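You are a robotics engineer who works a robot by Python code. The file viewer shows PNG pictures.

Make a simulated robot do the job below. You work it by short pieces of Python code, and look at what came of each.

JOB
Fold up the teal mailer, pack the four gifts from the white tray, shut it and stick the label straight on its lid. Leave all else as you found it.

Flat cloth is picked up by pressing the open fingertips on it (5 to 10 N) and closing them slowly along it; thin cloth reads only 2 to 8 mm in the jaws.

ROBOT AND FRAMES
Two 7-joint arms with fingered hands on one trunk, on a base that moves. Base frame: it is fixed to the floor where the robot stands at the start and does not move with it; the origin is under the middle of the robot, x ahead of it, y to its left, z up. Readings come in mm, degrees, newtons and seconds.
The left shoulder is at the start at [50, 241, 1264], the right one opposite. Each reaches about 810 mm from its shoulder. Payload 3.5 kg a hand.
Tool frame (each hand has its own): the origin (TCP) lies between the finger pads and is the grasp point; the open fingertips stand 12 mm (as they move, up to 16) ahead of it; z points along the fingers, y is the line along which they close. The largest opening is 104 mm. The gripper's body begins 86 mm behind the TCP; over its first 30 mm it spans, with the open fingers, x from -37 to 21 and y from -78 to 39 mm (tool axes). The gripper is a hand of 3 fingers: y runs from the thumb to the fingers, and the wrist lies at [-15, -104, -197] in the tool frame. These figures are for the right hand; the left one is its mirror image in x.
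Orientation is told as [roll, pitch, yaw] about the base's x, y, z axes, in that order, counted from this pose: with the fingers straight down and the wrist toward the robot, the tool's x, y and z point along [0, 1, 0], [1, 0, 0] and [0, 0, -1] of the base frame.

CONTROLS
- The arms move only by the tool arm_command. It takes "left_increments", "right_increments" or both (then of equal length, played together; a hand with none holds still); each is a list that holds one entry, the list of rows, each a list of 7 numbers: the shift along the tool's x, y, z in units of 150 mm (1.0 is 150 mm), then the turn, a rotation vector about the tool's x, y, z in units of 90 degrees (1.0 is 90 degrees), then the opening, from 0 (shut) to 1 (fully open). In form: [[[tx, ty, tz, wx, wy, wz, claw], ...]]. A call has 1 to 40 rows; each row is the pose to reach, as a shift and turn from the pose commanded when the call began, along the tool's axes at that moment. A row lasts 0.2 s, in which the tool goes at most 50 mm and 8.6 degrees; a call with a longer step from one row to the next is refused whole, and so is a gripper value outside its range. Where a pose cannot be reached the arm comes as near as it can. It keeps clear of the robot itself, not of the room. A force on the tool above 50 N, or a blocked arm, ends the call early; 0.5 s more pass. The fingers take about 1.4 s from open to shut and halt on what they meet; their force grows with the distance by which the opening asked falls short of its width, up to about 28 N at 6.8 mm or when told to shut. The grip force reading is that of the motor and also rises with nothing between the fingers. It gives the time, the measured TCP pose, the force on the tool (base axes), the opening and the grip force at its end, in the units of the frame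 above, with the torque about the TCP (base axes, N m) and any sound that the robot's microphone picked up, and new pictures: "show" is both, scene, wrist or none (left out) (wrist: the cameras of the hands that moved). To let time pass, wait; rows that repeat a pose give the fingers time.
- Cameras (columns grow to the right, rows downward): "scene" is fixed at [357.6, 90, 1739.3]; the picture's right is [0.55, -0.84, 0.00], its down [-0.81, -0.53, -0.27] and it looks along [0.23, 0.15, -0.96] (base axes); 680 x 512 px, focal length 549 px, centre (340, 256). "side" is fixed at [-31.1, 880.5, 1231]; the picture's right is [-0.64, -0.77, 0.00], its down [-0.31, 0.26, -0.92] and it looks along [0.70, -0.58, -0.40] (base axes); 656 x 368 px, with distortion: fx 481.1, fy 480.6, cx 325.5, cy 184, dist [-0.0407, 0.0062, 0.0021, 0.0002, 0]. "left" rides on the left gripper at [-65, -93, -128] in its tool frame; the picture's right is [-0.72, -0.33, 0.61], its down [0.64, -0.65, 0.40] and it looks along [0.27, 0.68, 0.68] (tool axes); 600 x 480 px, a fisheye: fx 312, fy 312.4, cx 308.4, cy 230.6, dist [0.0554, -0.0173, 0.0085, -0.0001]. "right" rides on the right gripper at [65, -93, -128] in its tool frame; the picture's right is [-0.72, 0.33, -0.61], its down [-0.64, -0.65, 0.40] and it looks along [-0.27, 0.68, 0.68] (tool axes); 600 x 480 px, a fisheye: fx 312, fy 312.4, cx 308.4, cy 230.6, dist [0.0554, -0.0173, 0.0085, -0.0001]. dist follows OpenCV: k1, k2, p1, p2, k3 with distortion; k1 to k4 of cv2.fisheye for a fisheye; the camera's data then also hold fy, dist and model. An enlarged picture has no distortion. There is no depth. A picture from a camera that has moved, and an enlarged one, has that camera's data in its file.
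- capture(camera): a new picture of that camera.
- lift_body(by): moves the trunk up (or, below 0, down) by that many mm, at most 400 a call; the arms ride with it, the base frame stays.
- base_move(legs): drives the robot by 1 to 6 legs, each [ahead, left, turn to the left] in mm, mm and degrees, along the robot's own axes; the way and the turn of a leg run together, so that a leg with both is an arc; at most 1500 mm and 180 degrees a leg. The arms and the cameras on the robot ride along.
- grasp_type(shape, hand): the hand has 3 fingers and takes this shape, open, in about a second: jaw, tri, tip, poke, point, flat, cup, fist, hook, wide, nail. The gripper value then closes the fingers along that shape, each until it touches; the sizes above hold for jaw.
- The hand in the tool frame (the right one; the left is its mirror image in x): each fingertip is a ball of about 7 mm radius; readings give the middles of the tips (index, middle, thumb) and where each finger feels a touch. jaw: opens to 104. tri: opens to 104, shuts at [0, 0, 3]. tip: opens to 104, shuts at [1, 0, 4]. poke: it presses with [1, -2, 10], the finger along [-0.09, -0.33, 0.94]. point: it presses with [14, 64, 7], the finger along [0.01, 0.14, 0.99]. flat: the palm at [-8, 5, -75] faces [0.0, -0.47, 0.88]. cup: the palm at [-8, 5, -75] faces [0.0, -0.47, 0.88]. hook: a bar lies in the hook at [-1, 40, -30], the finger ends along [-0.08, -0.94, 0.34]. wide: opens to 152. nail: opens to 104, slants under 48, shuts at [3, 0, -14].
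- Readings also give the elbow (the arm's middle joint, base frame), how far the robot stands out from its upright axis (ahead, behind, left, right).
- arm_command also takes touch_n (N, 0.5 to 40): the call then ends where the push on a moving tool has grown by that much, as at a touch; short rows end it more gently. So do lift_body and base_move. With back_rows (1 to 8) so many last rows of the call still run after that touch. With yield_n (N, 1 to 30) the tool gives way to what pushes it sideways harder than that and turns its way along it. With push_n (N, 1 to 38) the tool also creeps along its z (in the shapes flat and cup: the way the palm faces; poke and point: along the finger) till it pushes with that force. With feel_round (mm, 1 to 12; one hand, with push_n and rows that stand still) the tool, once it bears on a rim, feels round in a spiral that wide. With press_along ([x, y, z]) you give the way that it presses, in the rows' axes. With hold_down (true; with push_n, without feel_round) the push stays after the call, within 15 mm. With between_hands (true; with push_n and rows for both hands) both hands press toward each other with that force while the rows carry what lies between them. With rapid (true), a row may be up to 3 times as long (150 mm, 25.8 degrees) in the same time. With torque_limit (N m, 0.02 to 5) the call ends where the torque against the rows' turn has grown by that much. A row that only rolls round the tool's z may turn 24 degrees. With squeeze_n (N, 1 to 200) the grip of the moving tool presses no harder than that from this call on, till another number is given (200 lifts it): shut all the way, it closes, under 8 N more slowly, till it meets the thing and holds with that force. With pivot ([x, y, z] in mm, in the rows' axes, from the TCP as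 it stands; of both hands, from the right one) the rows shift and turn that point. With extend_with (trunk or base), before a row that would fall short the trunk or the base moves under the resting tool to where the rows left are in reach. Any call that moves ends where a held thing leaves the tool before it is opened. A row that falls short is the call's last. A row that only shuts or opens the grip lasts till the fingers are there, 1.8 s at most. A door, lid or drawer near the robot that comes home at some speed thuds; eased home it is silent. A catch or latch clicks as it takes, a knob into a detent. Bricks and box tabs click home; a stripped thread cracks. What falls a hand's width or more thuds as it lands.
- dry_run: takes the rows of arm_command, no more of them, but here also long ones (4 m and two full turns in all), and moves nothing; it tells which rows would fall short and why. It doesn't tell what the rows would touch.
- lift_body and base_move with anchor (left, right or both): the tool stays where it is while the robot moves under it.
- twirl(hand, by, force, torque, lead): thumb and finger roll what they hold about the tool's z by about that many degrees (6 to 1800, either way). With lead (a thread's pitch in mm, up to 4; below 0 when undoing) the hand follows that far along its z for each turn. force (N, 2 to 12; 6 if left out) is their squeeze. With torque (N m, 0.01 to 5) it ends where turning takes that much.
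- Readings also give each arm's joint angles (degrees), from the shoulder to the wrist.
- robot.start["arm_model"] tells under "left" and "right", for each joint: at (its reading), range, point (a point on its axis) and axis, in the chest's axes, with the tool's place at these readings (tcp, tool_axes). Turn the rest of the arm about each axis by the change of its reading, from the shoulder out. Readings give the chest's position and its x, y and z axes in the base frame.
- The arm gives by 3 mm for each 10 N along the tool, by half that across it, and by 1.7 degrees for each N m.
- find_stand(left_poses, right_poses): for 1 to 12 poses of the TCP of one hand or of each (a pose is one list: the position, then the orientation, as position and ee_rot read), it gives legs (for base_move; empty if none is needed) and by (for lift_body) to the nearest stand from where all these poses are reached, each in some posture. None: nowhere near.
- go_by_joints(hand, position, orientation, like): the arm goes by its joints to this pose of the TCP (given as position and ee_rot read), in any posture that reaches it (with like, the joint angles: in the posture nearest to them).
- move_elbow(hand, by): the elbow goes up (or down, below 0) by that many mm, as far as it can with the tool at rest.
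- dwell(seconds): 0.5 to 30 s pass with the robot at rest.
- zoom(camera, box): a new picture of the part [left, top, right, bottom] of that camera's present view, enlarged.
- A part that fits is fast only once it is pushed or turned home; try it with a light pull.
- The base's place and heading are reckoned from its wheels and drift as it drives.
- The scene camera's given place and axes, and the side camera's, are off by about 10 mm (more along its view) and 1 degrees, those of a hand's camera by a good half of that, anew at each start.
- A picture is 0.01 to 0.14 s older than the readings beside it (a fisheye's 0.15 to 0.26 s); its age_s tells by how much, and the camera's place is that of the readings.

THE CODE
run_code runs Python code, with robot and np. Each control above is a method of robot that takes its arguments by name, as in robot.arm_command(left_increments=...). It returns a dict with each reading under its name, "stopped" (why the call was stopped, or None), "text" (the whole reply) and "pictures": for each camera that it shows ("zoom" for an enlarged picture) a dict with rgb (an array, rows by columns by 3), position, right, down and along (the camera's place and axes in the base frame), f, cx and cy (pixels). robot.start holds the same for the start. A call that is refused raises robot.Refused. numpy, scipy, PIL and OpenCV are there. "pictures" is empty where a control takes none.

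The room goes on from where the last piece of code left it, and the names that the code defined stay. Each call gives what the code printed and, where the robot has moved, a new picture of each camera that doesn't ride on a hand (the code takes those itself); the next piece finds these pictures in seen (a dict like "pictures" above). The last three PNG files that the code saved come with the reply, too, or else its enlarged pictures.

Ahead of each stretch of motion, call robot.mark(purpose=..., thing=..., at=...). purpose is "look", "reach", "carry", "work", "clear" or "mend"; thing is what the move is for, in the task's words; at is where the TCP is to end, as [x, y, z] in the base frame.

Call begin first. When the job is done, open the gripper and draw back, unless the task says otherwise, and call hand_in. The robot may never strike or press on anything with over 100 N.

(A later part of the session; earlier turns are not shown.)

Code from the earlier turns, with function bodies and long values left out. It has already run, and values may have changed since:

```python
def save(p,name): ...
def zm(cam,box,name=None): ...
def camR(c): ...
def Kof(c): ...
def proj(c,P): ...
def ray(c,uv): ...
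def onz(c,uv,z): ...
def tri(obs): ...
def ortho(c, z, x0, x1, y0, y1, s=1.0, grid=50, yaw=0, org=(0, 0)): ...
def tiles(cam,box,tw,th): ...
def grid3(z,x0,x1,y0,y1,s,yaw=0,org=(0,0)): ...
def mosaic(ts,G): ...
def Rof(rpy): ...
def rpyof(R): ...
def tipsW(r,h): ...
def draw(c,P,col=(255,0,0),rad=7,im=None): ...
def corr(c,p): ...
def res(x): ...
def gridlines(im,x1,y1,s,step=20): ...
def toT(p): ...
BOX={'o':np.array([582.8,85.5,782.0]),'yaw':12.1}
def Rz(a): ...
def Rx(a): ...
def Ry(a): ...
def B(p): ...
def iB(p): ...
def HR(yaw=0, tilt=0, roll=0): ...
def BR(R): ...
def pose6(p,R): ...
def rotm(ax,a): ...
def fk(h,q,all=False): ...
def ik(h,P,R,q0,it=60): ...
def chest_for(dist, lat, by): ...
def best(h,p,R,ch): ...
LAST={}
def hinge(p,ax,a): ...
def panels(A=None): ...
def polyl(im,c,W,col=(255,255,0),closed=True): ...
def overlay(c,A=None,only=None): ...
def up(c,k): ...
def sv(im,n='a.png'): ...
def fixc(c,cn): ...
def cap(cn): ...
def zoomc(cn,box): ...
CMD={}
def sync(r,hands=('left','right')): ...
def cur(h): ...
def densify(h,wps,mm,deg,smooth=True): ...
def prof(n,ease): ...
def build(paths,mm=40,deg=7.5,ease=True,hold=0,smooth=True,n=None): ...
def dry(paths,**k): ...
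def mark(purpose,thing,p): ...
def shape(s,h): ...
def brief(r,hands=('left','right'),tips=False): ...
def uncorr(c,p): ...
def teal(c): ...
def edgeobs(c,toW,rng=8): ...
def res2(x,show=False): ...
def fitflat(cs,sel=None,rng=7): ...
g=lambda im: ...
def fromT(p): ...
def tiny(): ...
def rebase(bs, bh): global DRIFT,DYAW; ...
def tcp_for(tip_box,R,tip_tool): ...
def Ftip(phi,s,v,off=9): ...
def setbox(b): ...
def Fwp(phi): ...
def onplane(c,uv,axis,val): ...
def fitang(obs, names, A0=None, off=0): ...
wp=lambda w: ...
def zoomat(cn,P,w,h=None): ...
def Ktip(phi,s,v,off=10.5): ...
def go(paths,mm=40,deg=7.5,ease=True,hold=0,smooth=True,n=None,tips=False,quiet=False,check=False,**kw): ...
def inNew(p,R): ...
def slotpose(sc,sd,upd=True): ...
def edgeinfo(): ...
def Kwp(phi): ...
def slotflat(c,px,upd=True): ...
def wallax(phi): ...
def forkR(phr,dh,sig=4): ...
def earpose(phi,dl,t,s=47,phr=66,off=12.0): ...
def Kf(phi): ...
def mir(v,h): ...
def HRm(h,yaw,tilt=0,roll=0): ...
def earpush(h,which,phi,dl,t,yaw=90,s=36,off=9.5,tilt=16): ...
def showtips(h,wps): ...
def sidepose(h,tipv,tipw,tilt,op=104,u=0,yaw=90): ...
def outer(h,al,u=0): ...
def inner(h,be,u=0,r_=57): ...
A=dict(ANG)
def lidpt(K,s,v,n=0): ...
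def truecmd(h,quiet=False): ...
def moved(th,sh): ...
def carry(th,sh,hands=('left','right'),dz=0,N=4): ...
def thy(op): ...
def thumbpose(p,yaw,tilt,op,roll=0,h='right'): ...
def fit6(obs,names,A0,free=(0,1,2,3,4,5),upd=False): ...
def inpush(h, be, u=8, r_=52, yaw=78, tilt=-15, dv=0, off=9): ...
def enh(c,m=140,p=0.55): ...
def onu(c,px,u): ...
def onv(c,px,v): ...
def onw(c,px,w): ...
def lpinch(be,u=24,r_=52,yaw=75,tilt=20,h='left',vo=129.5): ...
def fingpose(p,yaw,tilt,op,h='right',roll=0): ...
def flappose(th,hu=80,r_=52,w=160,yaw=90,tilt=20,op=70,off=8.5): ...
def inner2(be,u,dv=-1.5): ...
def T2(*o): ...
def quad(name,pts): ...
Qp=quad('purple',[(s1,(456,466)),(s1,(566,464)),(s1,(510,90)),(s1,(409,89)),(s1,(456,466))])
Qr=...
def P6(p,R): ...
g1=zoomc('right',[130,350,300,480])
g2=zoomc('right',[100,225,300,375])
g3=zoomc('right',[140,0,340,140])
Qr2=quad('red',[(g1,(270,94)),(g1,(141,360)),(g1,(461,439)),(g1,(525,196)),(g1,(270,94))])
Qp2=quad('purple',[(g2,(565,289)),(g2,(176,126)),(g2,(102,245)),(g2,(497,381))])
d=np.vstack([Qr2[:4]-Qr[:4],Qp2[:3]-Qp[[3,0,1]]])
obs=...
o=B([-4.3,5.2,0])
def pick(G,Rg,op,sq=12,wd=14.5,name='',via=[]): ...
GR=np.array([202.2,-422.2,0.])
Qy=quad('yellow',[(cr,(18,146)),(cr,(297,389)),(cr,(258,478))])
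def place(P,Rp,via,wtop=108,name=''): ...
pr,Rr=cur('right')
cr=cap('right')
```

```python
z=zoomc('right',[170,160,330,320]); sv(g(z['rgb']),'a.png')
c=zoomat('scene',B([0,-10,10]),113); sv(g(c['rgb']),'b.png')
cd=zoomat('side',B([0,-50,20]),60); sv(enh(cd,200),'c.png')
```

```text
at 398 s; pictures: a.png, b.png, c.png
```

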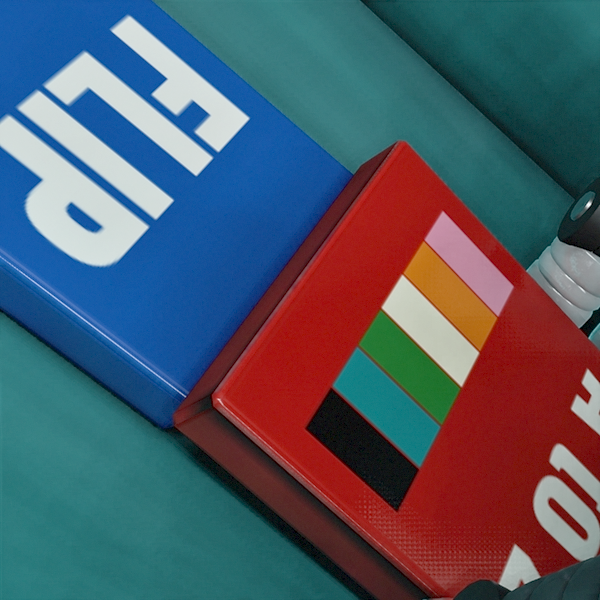

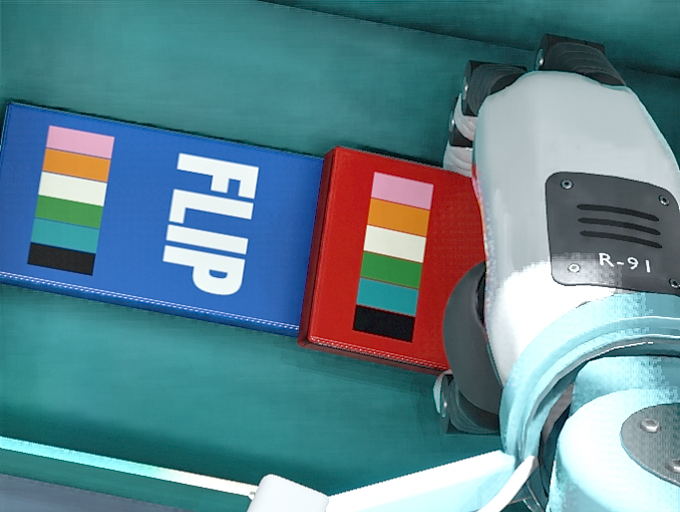

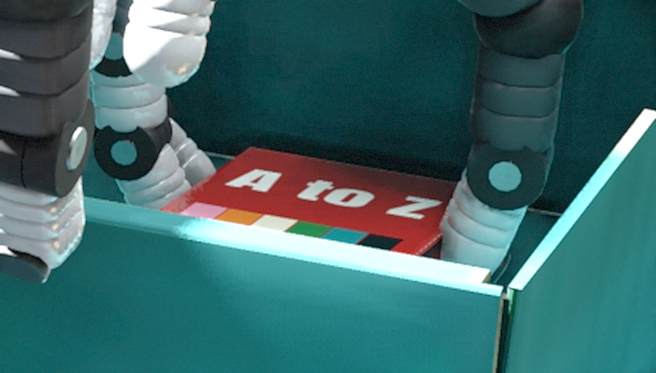

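```python
print('blue',[onw(c,p,11).round(1) for p in ((8,103),(326,158),(298,329))],'hand',onw(z,(186,396),11).round(1),onw(z,(352,173),11).round(1))
print('red top',T2((c,(335,148)),(z,(400,142))),T2((c,(311,341)),(z,(216,402))),'bottom',T2((c,(300,343)),(z,(174,418))))
c2=zoomat('scene',B([0,0,40]),200); sv(overlay(dict(c2,rgb=g(c2['rgb'])),A,only=['base','IL','IR']),'a.png'); tiny()
```

```text
blue [array([27.1, 93.2, 11. ]), array([28.6, -0.7, 11. ]), array([-22.7,  -0. ,  11. ])] hand [-19.6  -4.5  11. ] [30.9 -4.2 11. ]
red top (array([28.6, -3.2, 25.4]), 2.4) (array([-29.2,  -3.4,  30.8]), 2.0) bottom (array([-28.2,  -1.9,  20. ]), 2.0)
at 398 s; pictures: a.png, t.png
```

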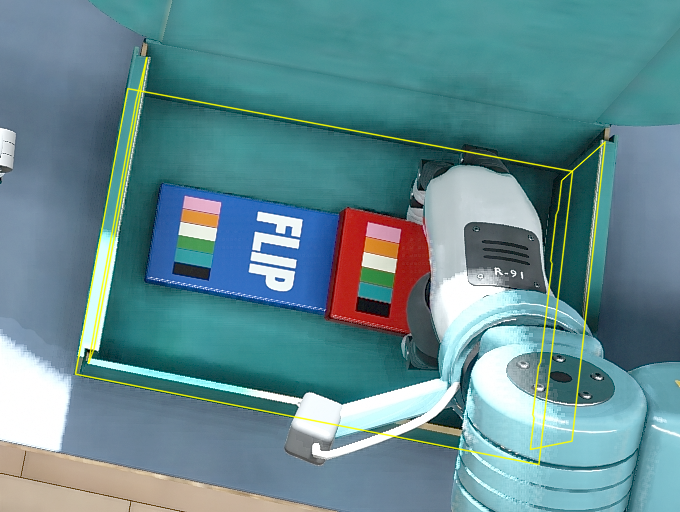

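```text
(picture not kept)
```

```python
o=B([2.5,-3.8,0]); old=(BOX['o'].copy(),BOX['yaw']); rebase([BOX['o'][0],BOX['o'][1],BOX['yaw']],[o[0],o[1],BOX['yaw']])
SH=np.array([-2.5,3.8,0])   # tray things in the new box frame
pr,Rr=cur('right'); m=iB(LAST['r']['right_position']); print(pr,m)
mark('carry','red gift A to Z',[2.5,-51.5,13])
r=go({'right':[(pr+[0,-4.5,1.5],Rr),(pr+[0,-4.5,-2.5],Rr)]},n=3,ease=False,hold=1,tips=True)
pr,Rr=cur('right')
mark('clear','red gift A to Z',[0,-160,114])
r=go({'right':[(None,None,68)]},n=1,ease=False,hold=1,quiet=True)
GY=np.array([141.1,-499.6,0])+SH; GP=np.array([153.5,-335,0.])+SH
r=go({'right':[(pr+[0,0,50],Rr,68),(pr+[0,-15,100],HR(3),66),(np.array([2,-170,114.]),HR(15),64),(np.array([45,-330,105.]),HR(55),62),(GY+[-8,25,70],HR(88),60)]},check=True)
c2=zoomat('scene',B([0,0,40]),200); sv(overlay(dict(c2,rgb=g(c2['rgb'])),A,only=['base']),'a.png')
cr=cap('right'); im=cr['rgb'].copy(); polyl(im,cr,[B(p+SH) for p in list(Qy)+[Qy[0]+Qy[2]-Qy[1]]]); sv(im,'b.png')
```

```text
[  1.4 -46.   15.9] [  2.5 -46.9  16.6]
t 398.9 stopped: None
  right box [  1.1 -51.7  13. ] rpy [0.2 0.1 0.2] F [ 0.4  1.1 -0.2] M [  2. -22. -20.] w 51.7 g 11.7 q [  49.    8.  -83.  100.    6. -101.   95.] elb [ -66. -346.  202.]
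    tips [ 33.2 -46.2   8.9] [ 32.7 -62.2   9.2] [-35.5 -52.7  10.4]
  extra {'right_touch': [[5.6, 27.3, 4.2], [-10.8, 26.9, 4.1], [0.2, -30.7, 2.7]], 'stops so far': '1, the hardest at 50 N'}
t 404.4 stopped: None
  right box [ 129.4 -471.9   70.8] rpy [ 0.1 -0.1 87.9] F [ 0.4 -0.6  0.6] M [-28.  11. -40.] w 60.0 g 0.1 q [ 55.  76. -68.  81. 123. -61. -85.] elb [-116. -636.  367.]
  extra {'stops so far': '1, the hardest at 50 N'}
at 404 s; pictures: scene, side, a.png, b.png
```

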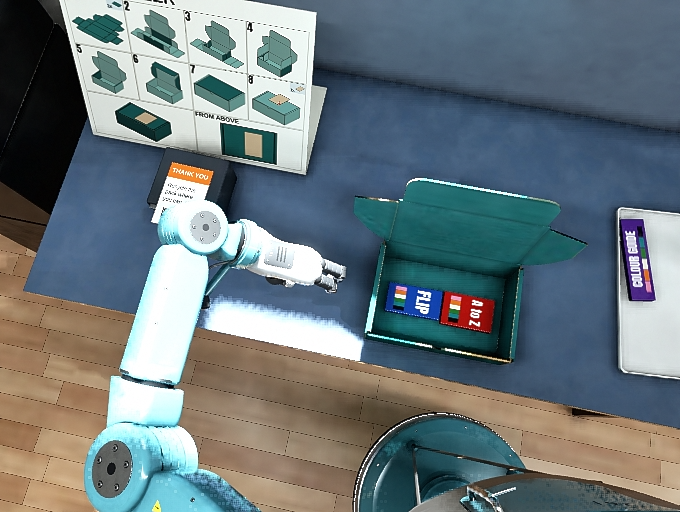

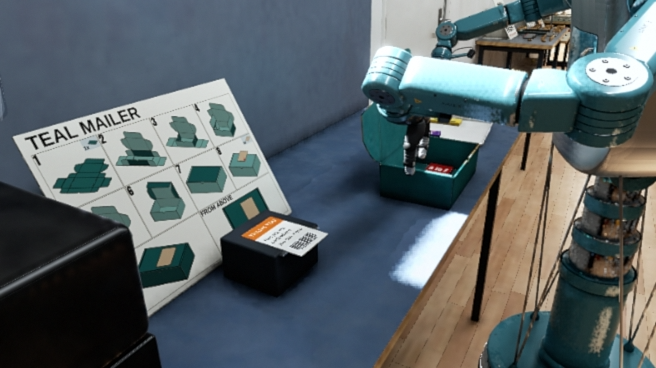

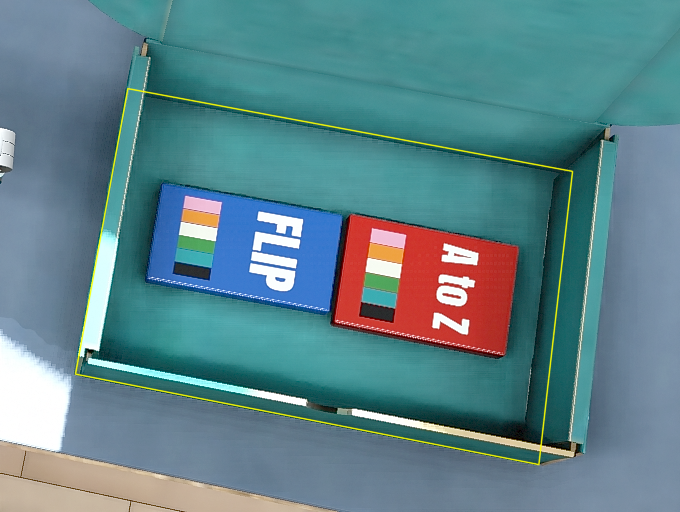

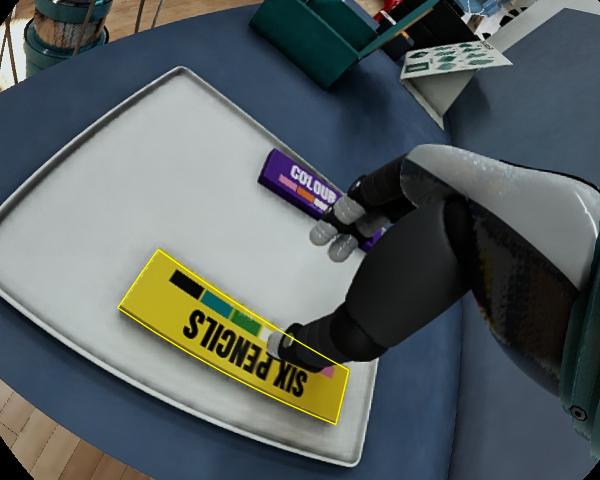

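```python
def pick(G,Rg,op,sq=12,wd=14.5,name='',via=None):
    mark('reach',name,G+[0,0,12.5])
    r=go({'right':(via or [])+[(G+[0,0,42],Rg,op),(G+[0,0,wd],Rg,op)]},check=True,hold=1,quiet=True)
    err=(G-iB(r['right_position']))*[1,1,0]
    r=go({'right':[(cur('right')[0]+err*0.5,None,None)]},n=1,hold=2,ease=False,push_n=2.5,tips=True)
    CMD['right']=truecmd('right',True)
    r=go({'right':[(None,None,0)]},n=1,ease=False,hold=3,squeeze_n=sq,tips=True)
    return r
r=pick(GY,HR(92.5),57,name='yellow gift SIX PENCILS',sq=14)
cr=cap('right'); save(cr,'a.png')
```

```text
t 406.3 stopped: None
  right box [ 138.5 -496.6   12.9] rpy [ 0.3 -0.3 92.5] F [ 0.1 -0.6  1.4] M [ 4.  9. 40.] w 57.6 g 0.2 q [  54.   67.  -71.   63.  127.  -66. -102.] elb [ -88. -612.  336.]
    tips [ 131.1 -460.8    8.7] [ 147.9 -460.9    8.8] [ 139.9 -533.5    9.6]
  extra {'left_mean force': [0.27, 0.2, 0.15], 'right_mean force': [-0.65, -0.13, 0.24], 'right_touch': [None, [-9.0, 35.1, 12.7], [3.7, -41.1, 11.1]], 'stops so far': '1, the hardest at 50 N'}
t 407.6 stopped: None
  right box [ 138.5 -497.1   12.8] rpy [ 0.3 -0.2 92.5] F [-1.2 -0.2  1. ] M [-28.  11. -10.] w 40.0 g 14.4 q [  54.   67.  -71.   63.  126.  -65. -101.] elb [ -90. -611.  337.]
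    tips [ 131.8 -472.     9.2] [ 148.6 -471.2   10.2] [ 139.6 -526.9    9.5]
  extra {'left_mean force': [-0.08, -0.24, 0.1], 'right_mean force': [0.44, -0.48, 1.83], 'right_touch': [[5.6, 20.8, 4.7], [-11.0, 20.6, 3.0], [1.7, -25.9, 3.8]], 'stops so far': '1, the hardest at 50 N'}
at 408 s; pictures: scene, side, a.png
```

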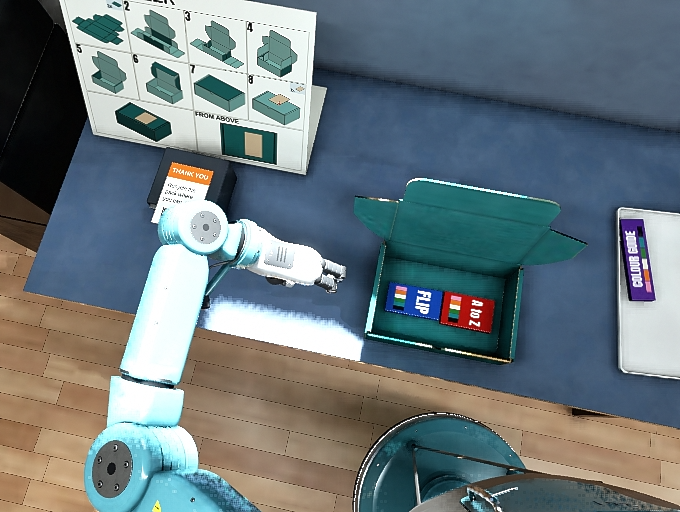

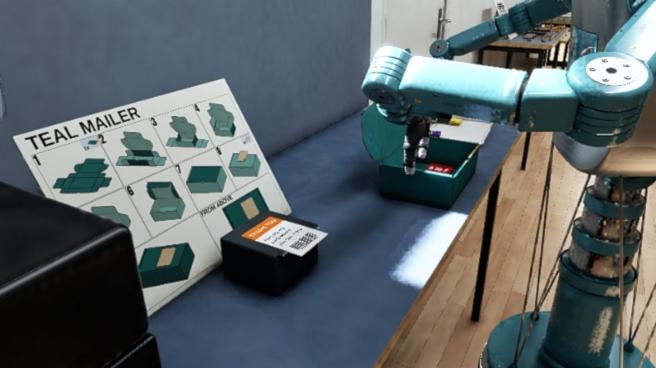

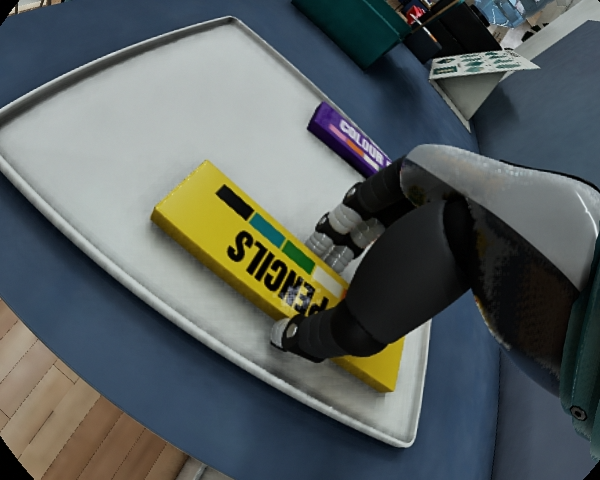

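```python
pr,Rr=cur('right')
r=place(np.array([4,0,24.3]),HR(0,0),[(pr+[-1,0,34],Rr),(np.array([95,-420,92.]),HR(70)),(np.array([25,-285,116.]),HR(32)),(np.array([4,-140,116.]),HR(4))],wtop=110,name='yellow gift SIX PENCILS')
cr=cap('right'); sv(g(cr['rgb']),'a.png')
c2=zoomat('scene',B([0,0,40]),200); sv(g(c2['rgb']),'b.png')
```

```text
t 412.0 stopped: None
  right box [ 3.6  1.4 27.7] rpy [-0.1 -0.1  0.1] F [-0.3 -0.4 -1. ] M [ 9. -4. 10.] w 37.7 g 13.9 q [  55.   -1.  -85.   90.   11. -101.   98.] elb [ -59. -292.  228.]
    tips [28.9  7.  24. ] [28.4 -9.6 24.4] [-26.3   1.5  24.4]
  extra {'right_touch': [[5.5, 20.2, 3.9], [-10.7, 19.6, 4.1], [0.2, -25.2, 2.8]], 'stops so far': '1, the hardest at 50 N'}
t 413.0 stopped: None
  right box [ 4.5 -1.2 24.5] rpy [-0.  -0.2  0.1] F [0.  0.5 2.8] M [ -2.  22. -50.] w 37.9 g 14.1 q [  54.   -1.  -86.   90.   10. -100.   98.] elb [ -59. -294.  220.]
    tips [29.9  4.5 20.9] [ 29.4 -12.1  21.2] [-25.3  -1.   21.2]
  extra {'left_mean force': [0.02, 0.06, -0.08], 'right_mean force': [0.17, -0.29, 0.43], 'right_touch': [[5.8, 21.6, 4.0], [-10.9, 20.0, 3.5], [-0.2, -25.0, 2.9]], 'stops so far': '1, the hardest at 50 N'}
at 413 s; pictures: scene, side, a.png, b.png
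```

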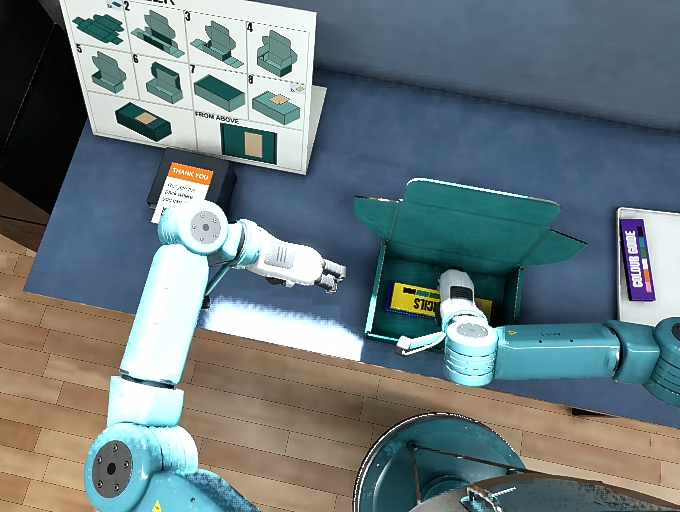

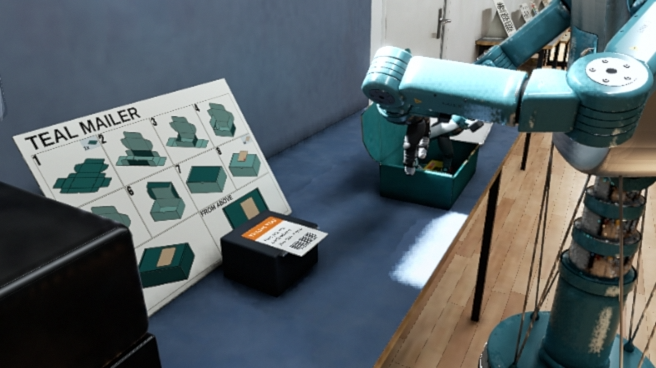

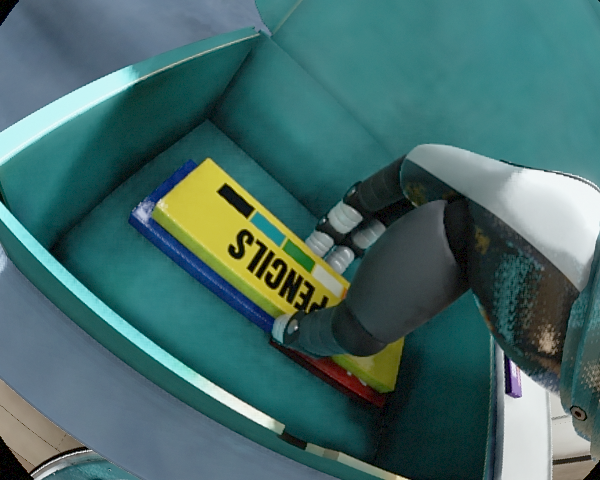

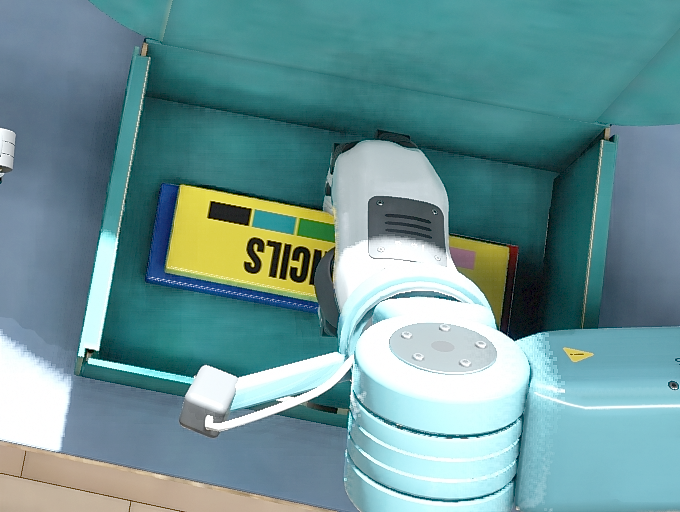

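```python
pr,Rr=cur('right')
mark('clear','yellow gift SIX PENCILS',[0,-160,114])
r=go({'right':[(None,None,56)]},n=1,ease=False,hold=1,quiet=True)
mark('reach','purple gift COLOUR GUIDE',GP+[0,0,12.5])
r=go({'right':[(pr+[0,0,45],Rr,58),(pr+[0,-30,88],HR(3),58),(np.array([4,-170,114.]),HR(22),56),(np.array([60,-290,95.]),HR(68),54),(GP+[-15,-3,48],HR(100.4),52)]},check=True,hold=1)
cr=cap('right'); im=cr['rgb'].copy(); polyl(im,cr,[B(p+SH) for p in Qp[:4]]); sv(im,'a.png')
gz=zoomat('right',B(GP+[-35,15,8]),130,130); save(gz,'b.png')
sz=zoomc('scene',[600,200,680,310]); save(sz,'c.png')
```

```text
t 418.6 stopped: None
  right box [ 137.  -334.9   47.6] rpy [  0.2   0.  100.6] F [ 0.4 -0.1  0.4] M [ 39.  17. -10.] w 52.7 g 0.1 q [ 67.  58. -81.  81. 116. -59. -79.] elb [ -50. -578.  341.]
  extra {'stops so far': '1, the hardest at 50 N'}
at 419 s; pictures: scene, side, a.png, b.png, c.png
```

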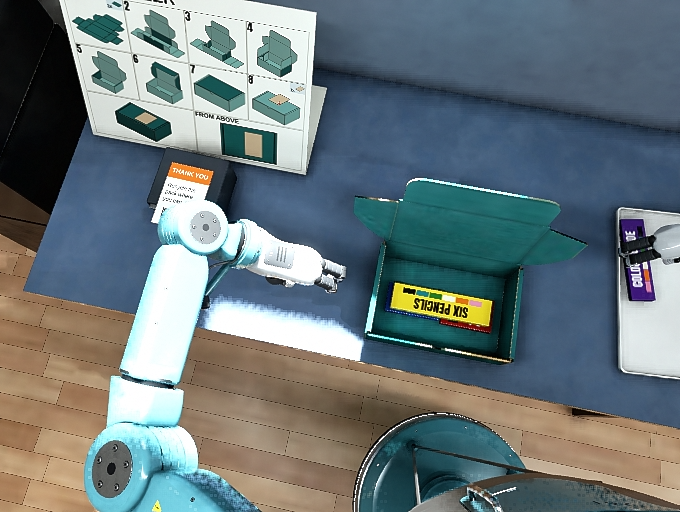

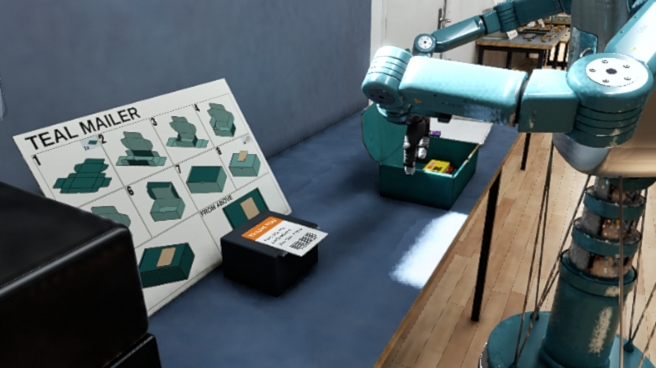

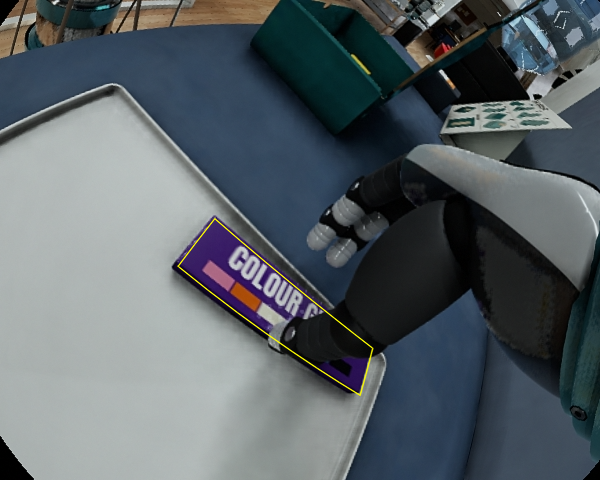

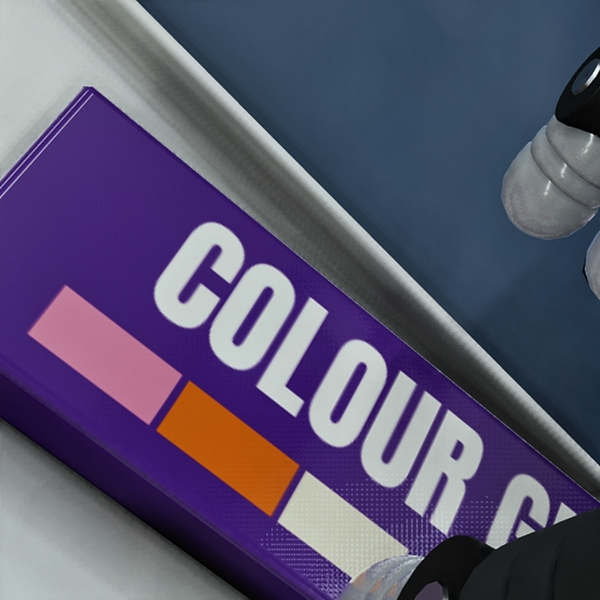

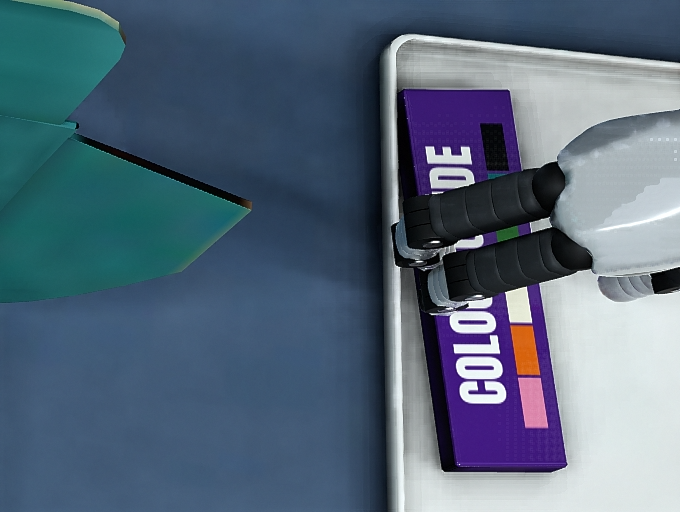

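```python
for w in (5,7,9): print(w,'rim hand',onw(gz,(130,10),w).round(1),onw(gz,(590,470),w).round(1),'scene',onw(sz,(398,490),w).round(1),onw(sz,(393,200),w).round(1))
print('purple left edge hand',onw(gz,(92,88),10.3).round(1),onw(gz,(600,500),10.3).round(1),'right',onw(gz,(0,370),10.3).round(1),onw(gz,(320,590),10.3).round(1),'scene',onw(sz,(456,466),10.3).round(1),onw(sz,(409,89),10.3).round(1))
```

```text
5 rim hand [  65.6 -304.     5. ] [ 170.3 -296.7    5. ] scene [  64.5 -310.     5. ] [ 179.2 -301.5    5. ]
7 rim hand [  66.  -305.6    7. ] [ 169.4 -298.4    7. ] scene [  63.9 -309.1    7. ] [ 178.4 -300.6    7. ]
9 rim hand [  66.4 -307.3    9. ] [ 168.5 -300.1    9. ] scene [  63.3 -308.1    9. ] [ 177.6 -299.7    9. ]
purple left edge hand [  72.8 -322.9   10.3] [ 172.1 -303.8   10.3] right [  94.4 -361.2   10.3] [ 143.8 -350.2   10.3] scene [  76.3 -328.3   10.3] [ 224.1 -302.6   10.3]
at 419 s; pictures: none, as the robot has not moved
```

```python
Rg=HR(100.6); d=np.array([np.cos(np.radians(100.6)),np.sin(np.radians(100.6)),0]); E=np.array([123,-313.3,0]); T0=E+d*(3.5-30)
mark('reach','purple gift COLOUR GUIDE',T0-9*d+[0,0,12.5])
r=go({'right':[(T0+[0,0,30],Rg,60),(T0+[0,0,17.5],Rg,60)]},mm=20,hold=1,check=True,tips=True)
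r=go({'right':[(T0-4*d+[0,0,17],Rg),(T0-10*d+[0,0,15],Rg)]},n=3,ease=False,tips=True)
r=go({'right':[(None,None,None)]},n=3,ease=False,push_n=2.5,tips=True); CMD['right']=truecmd('right',True)
r=go({'right':[(None,None,0)]},n=1,ease=False,hold=4,squeeze_n=14,tips=True)
cr=cap('right'); save(cr,'a.png'); sz=zoomc('scene',[600,200,680,310]); save(sz,'c.png')
```

```text
t 419.7 stopped: None
  right box [ 129.5 -338.7   18.8] rpy [  0.   -0.3 100.6] F [-0.7 -0.7  5.3] M [163. -22.  30.] w 59.1 g 0.0 q [ 63.  58. -81.  80. 116. -56. -82.] elb [ -56. -578.  325.]
    tips [ 117.1 -302.9   15.4] [ 132.9 -300.    15.3] [ 136.2 -375.9   15.6]
  extra {'right_touch': [[6.5, 37.4, 10.2], [-10.9, 35.1, 9.9], None], 'stops so far': '1, the hardest at 50 N'}
t 420.8 stopped: None
  right box [ 130.8 -343.8   19.1] rpy [ -0.1  -0.8 100.8] F [-2.   2.8  8.2] M [353.  20.  50.] w 63.0 g 0.0 q [ 63.  58. -80.  78. 117. -57. -84.] elb [ -57. -577.  325.]
    tips [ 118.  -308.1   15.4] [ 134.5 -303.    15.5] [ 137.6 -381.    15.6]
  extra {'right_touch': [[7.6, 38.5, 11.7], [-11.1, 37.6, 11.0], None], 'stops so far': '1, the hardest at 50 N'}
t 421.9 stopped: None
  right box [ 130.4 -346.9   18.5] rpy [  0.1  -0.3 100.6] F [-0.6  2.3  2.3] M [100. -19. -20.] w 59.5 g 0.0 q [ 63.  58. -80.  79. 116. -57. -83.] elb [ -57. -575.  331.]
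    tips [ 117.1 -313.1   14.7] [ 133.7 -308.8   14.5] [ 137.1 -384.2   15.3]
  extra {'left_mean force': [-0.33, 0.17, -0.07], 'right_mean force': [-1.12, 1.72, 4.19], 'right_touch': [None, [-10.2, 35.3, 11.1], None], 'stops so far': '1, the hardest at 50 N'}
t 425.0 stopped: None
  right box [ 130.7 -348.3   18.9] rpy [  0.2  -0.1 100.5] F [-0.1 -0.6  3.4] M [ 74.  24. -60.] w 42.2 g 5.1 q [ 63.  58. -80.  79. 116. -57. -83.] elb [ -57. -575.  331.]
    tips [ 117.9 -317.1   14.5] [ 135.3 -312.8   15.5] [ 132.3 -366.7   16.3]
  extra {'left_mean force': [-0.13, 0.06, -0.05], 'right_mean force': [-0.09, 0.13, 2.55], 'right_touch': [[7.2, 30.9, 8.6], [-10.9, 31.8, 11.1], [0.2, -14.7, 6.5]], 'stops so far': '1, the hardest at 50 N'}
at 425 s; pictures: scene, side, a.png, c.png
```

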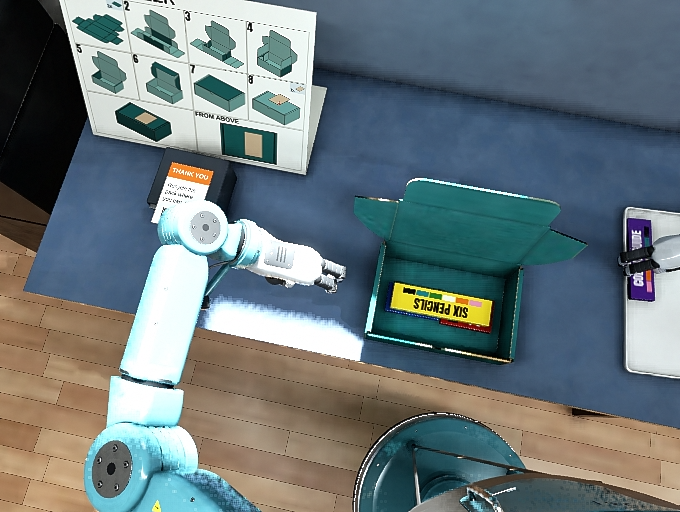

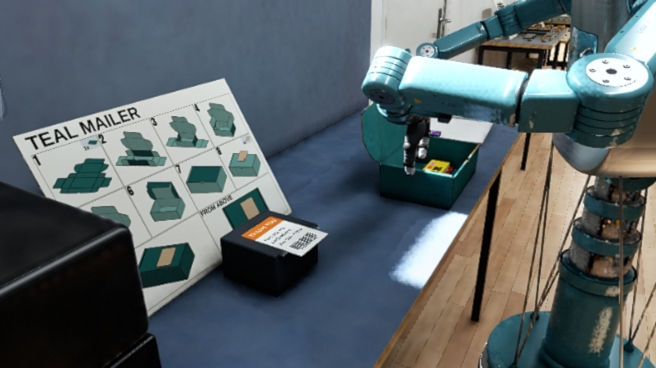

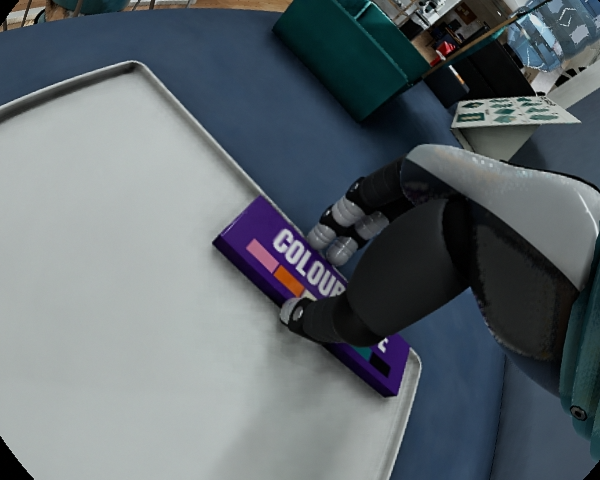

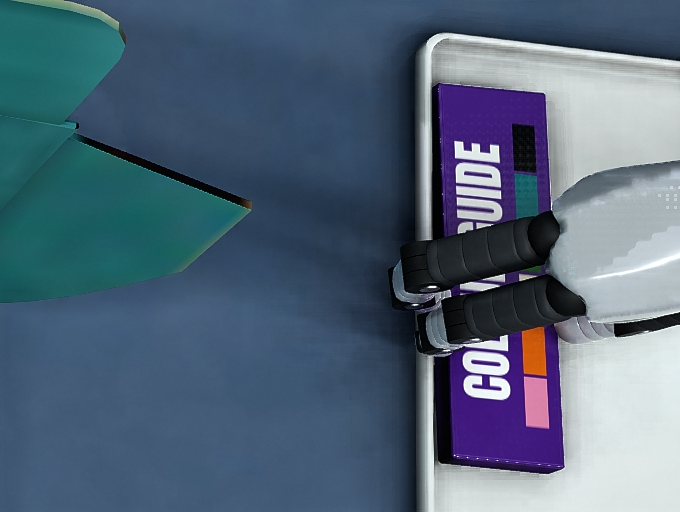

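```python
from PIL import Image
cr=cap('right'); cs=cap('scene'); cd=cap('side')
Image.fromarray(cr['rgb']).resize((1200,960),Image.LANCZOS).save('a.png')
Image.fromarray(cs['rgb']).resize((1360,1024),Image.LANCZOS).save('b.png')
Image.fromarray(cd['rgb']).resize((1312,736),Image.LANCZOS).save('c.png')
```

```text
at 425 s; pictures: a.png, b.png, c.png
```

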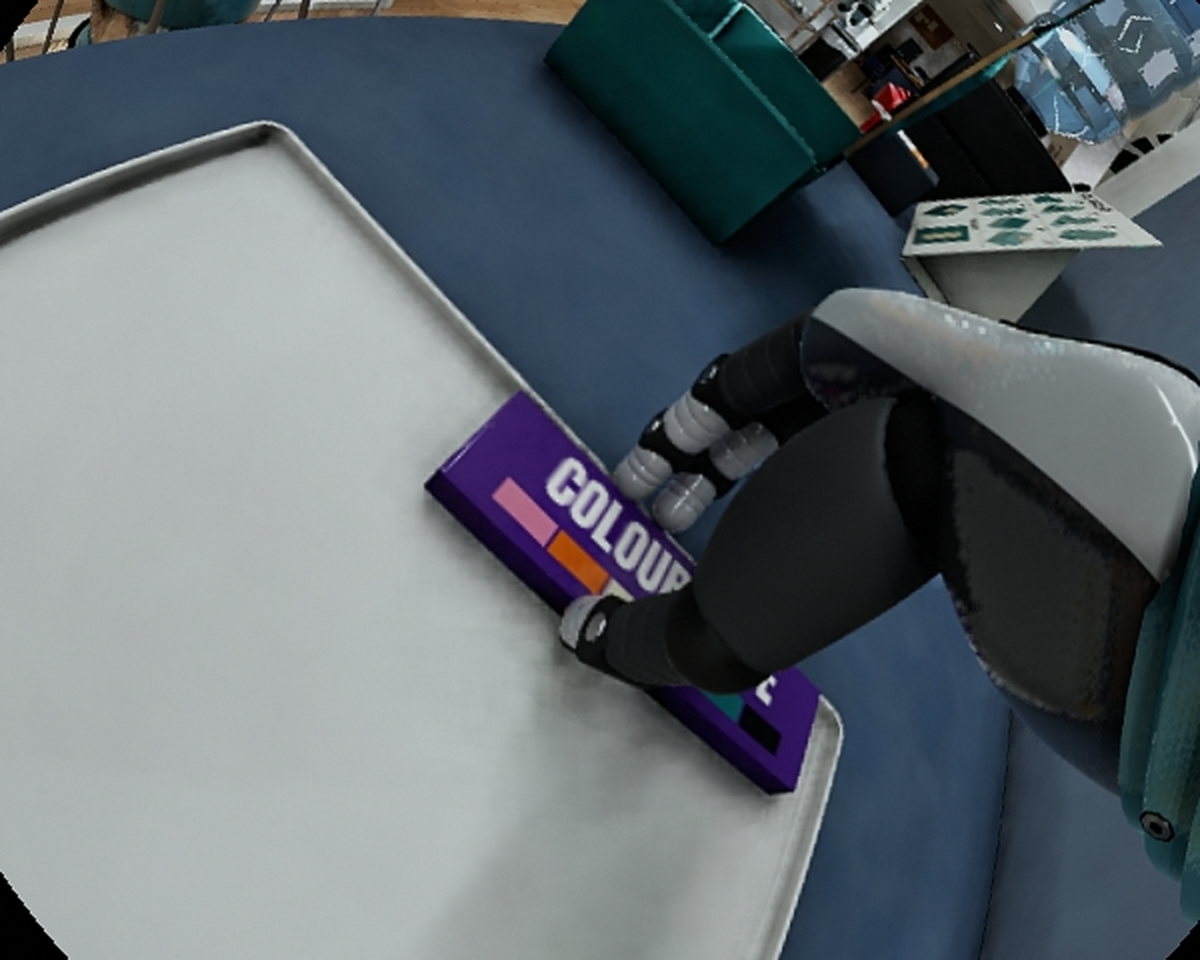

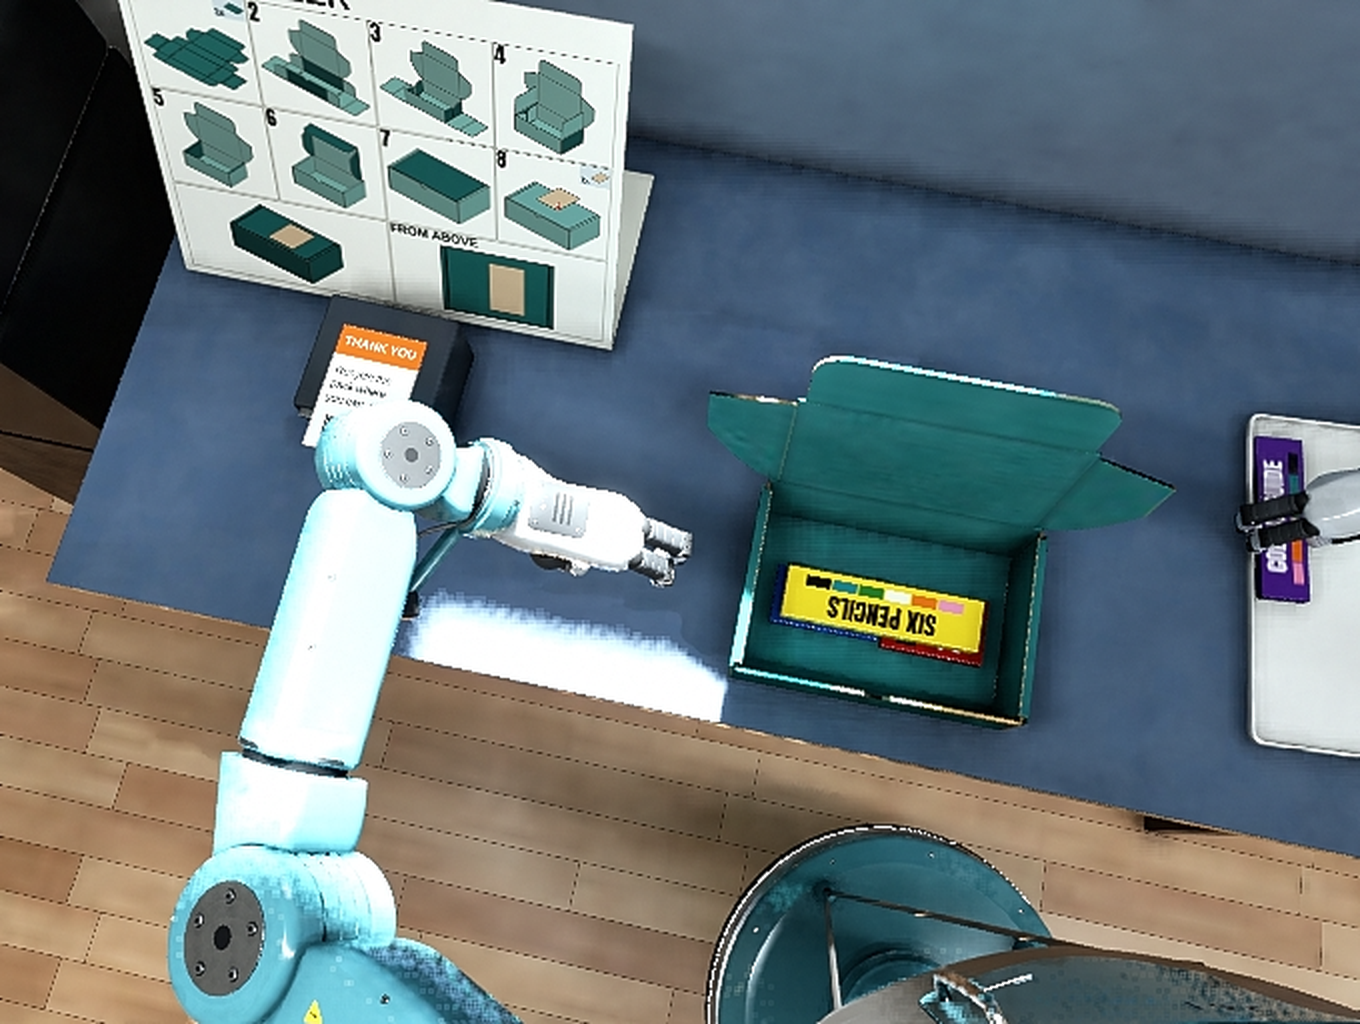

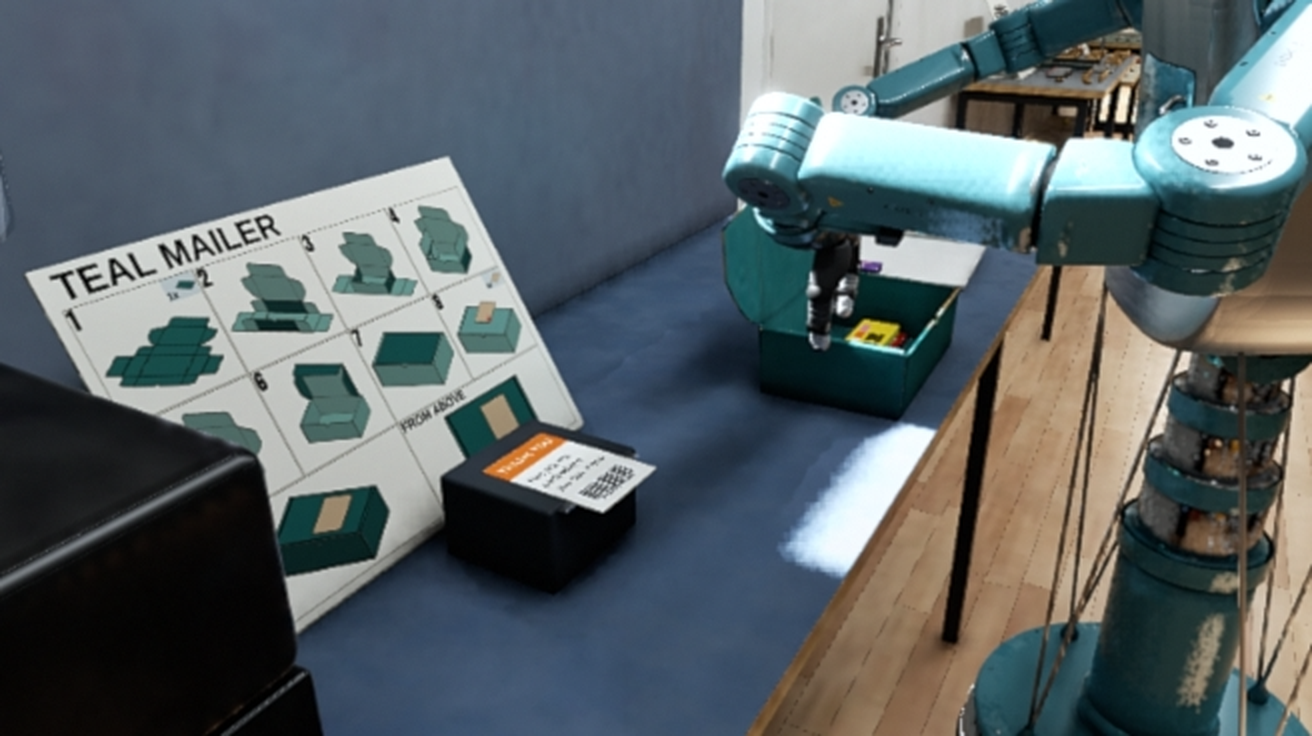

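```python
z1=zoomc('right',[200,170,440,410]); sv(z1['rgb'],'a.png')
z2=zoomc('scene',[590,190,680,320]); sv(z2['rgb'],'b.png')
z3=zoomat('left',B([140,-340,10]),90); sv(z3['rgb'],'c.png')
print(z1['rgb'].shape,z2['rgb'].shape,z3['rgb'].shape)
brief(LAST['r'],tips=True)
```

```text
(600, 600, 3) (512, 680, 3) (600, 600, 3)
t 425.0 stopped: None
  left box [-26.5 218.7 134.4] rpy [ -0.  -10.  -85.2] F [ 0.1 -0.  -0.2] M [  6. -13. -20.] w 48.4 g 0.0 q [ 53.  54. -44.  82. 111. -87. -82.] elb [-303.  345.  301.]
    tips [-29.9 185.9 136. ] [-12.7 187.6 136.6] [-29.  249.6 126.3]
  right box [ 130.7 -348.3   18.9] rpy [  0.2  -0.1 100.5] F [-0.1 -0.6  3.4] M [ 74.  24. -60.] w 42.2 g 5.1 q [ 63.  58. -80.  79. 116. -57. -83.] elb [ -57. -575.  331.]
    tips [ 117.9 -317.1   14.5] [ 135.3 -312.8   15.5] [ 132.3 -366.7   16.3]
  extra {'left_mean force': [-0.13, 0.06, -0.05], 'right_mean force': [-0.09, 0.13, 2.55], 'right_touch': [[7.2, 30.9, 8.6], [-10.9, 31.8, 11.1], [0.2, -14.7, 6.5]], 'stops so far': '1, the hardest at 50 N'}
at 425 s; pictures: a.png, b.png, c.png
```

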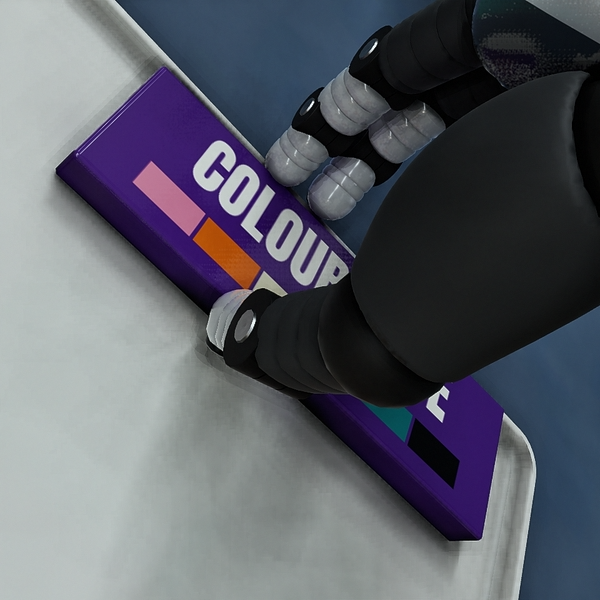

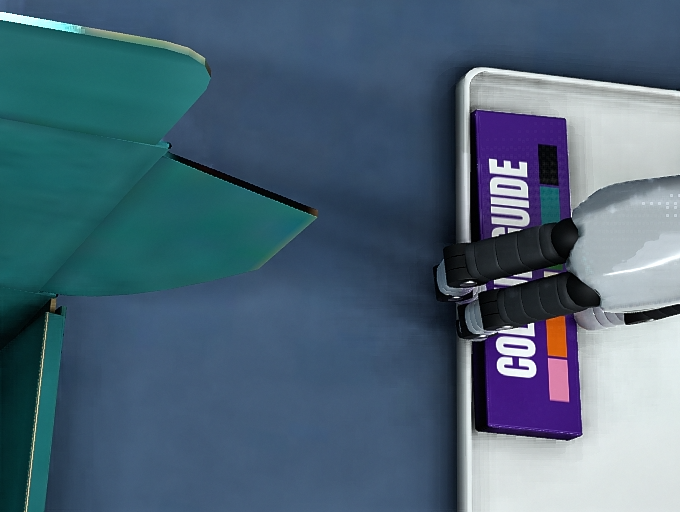

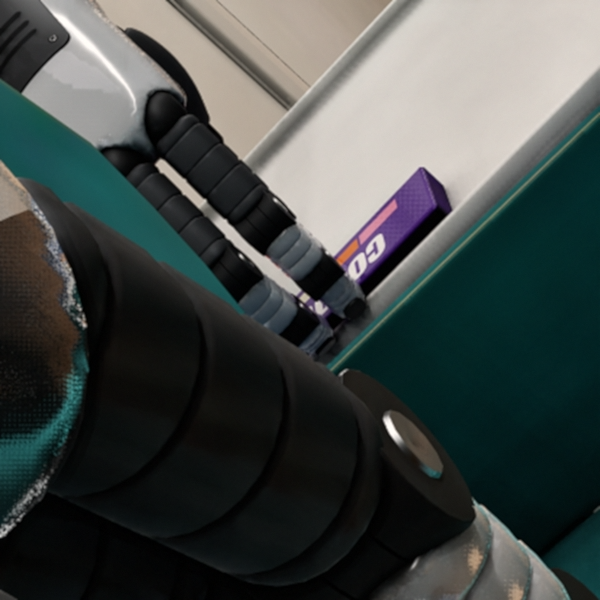

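```python
for W in (11,12.4,14):
    quad('purple r W%s'%W,[(z1,(165,66)),(z1,(75,153)),(z1,(484,539)),(z1,(505,412))])
    quad('purple s',[(z2,(488,432)),(z2,(582,438)),(z2,(566,118)),(z2,(476,110))])
for px in [(75,0),(150,65),(340,250),(507,415)]: print('rim',onw(z1,px,7.8).round(1))
```

```text
purple r W11 [[76.5, -320.2], [79.9, -361.3], [230.2, -348.7], [226.7, -308.7]] sides [41.2, 150.9, 40.2] dirs [-85.3, 4.8, 95.0]
purple s [[76.6, -326.9], [81.9, -367.8], [232.2, -354.6], [228.2, -313.7]] sides [41.3, 150.9, 41.1] dirs [-82.7, 5.0, 95.5]
purple r W12.4 [[76.6, -321.6], [80.0, -362.2], [228.8, -349.8], [225.3, -310.2]] sides [40.8, 149.3, 39.8] dirs [-85.3, 4.8, 95.0]
purple s [[76.2, -326.2], [81.4, -367.1], [231.5, -353.9], [227.6, -313.0]] sides [41.2, 150.7, 41.0] dirs [-82.7, 5.0, 95.5]
purple r W14 [[76.7, -323.2], [80.1, -363.3], [227.1, -351.1], [223.6, -311.9]] sides [40.3, 147.5, 39.3] dirs [-85.3, 4.8, 95.0]
purple s [[75.8, -325.5], [81.0, -366.3], [230.8, -353.0], [226.9, -312.3]] sides [41.1, 150.4, 41.0] dirs [-82.7, 5.0, 95.5]
rim [  47.8 -326.     7.8]
rim [  73.5 -321.2    7.8]
rim [ 151.3 -313.     7.8]
rim [ 231.2 -305.4    7.8]
at 425 s; pictures: none, as the robot has not moved
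```

```python
a_=np.array([np.cos(np.radians(4.8)),np.sin(np.radians(4.8)),0]); n_=np.array([-a_[1],a_[0],0])
G0=np.array([153,-338.5,0]); G1=G0-20*n_
Rg=HR(94.8)
p0=cur('right')[0]; print(p0)
path=[(G0+2*a_-0.5*n_+[0,0,20.6],Rg,53),(G1+2*a_-7.5*n_+[0,0,20.3],Rg,53)]
mark('mend','purple gift',path[-1][0])
go({'right':[(p0+[0,0,2.6],None,53)]},n=1,hold=2,ease=False,tips=True)
go({'right':path},mm=12,hold=1,check=True,tips=True)
z1=zoomc('right',[200,170,440,410]); sv(z1['rgb'],'a.png')
z2=zoomc('scene',[590,190,680,320]); sv(z2['rgb'],'b.png')
```

```text
[ 131.4 -348.2   18. ]
t 426.1 stopped: None
  right box [ 130.6 -348.6   19.1] rpy [  0.1   0.1 100.6] F [-0.4  0.5  0.5] M [ 11.  28. -10.] w 51.5 g 0.0 q [ 63.  58. -80.  79. 116. -57. -83.] elb [ -57. -575.  331.]
    tips [ 117.5 -310.5   15.5] [ 134.4 -309.2   15.4] [ 135.1 -373.7   15.9]
  extra {'left_mean force': [-0.29, 0.02, -0.06], 'right_mean force': [-0.1, -0.15, 0.36], 'stops so far': '1, the hardest at 50 N'}
t 427.8 stopped: None
  right box [ 157.  -364.7   20.4] rpy [-0.1  0.  94.8] F [ 0.9 -0.2  0.7] M [-6. 13. 10.] w 53.1 g 0.1 q [ 63.  58. -78.  73. 117. -57. -83.] elb [ -54. -576.  327.]
    tips [ 148.6 -331.2   15.9] [ 165.2 -330.2   16.4] [ 159.5 -399.    17.8]
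  extra {'stops so far': '1, the hardest at 50 N'}
at 428 s; pictures: scene, side, a.png, b.png
```

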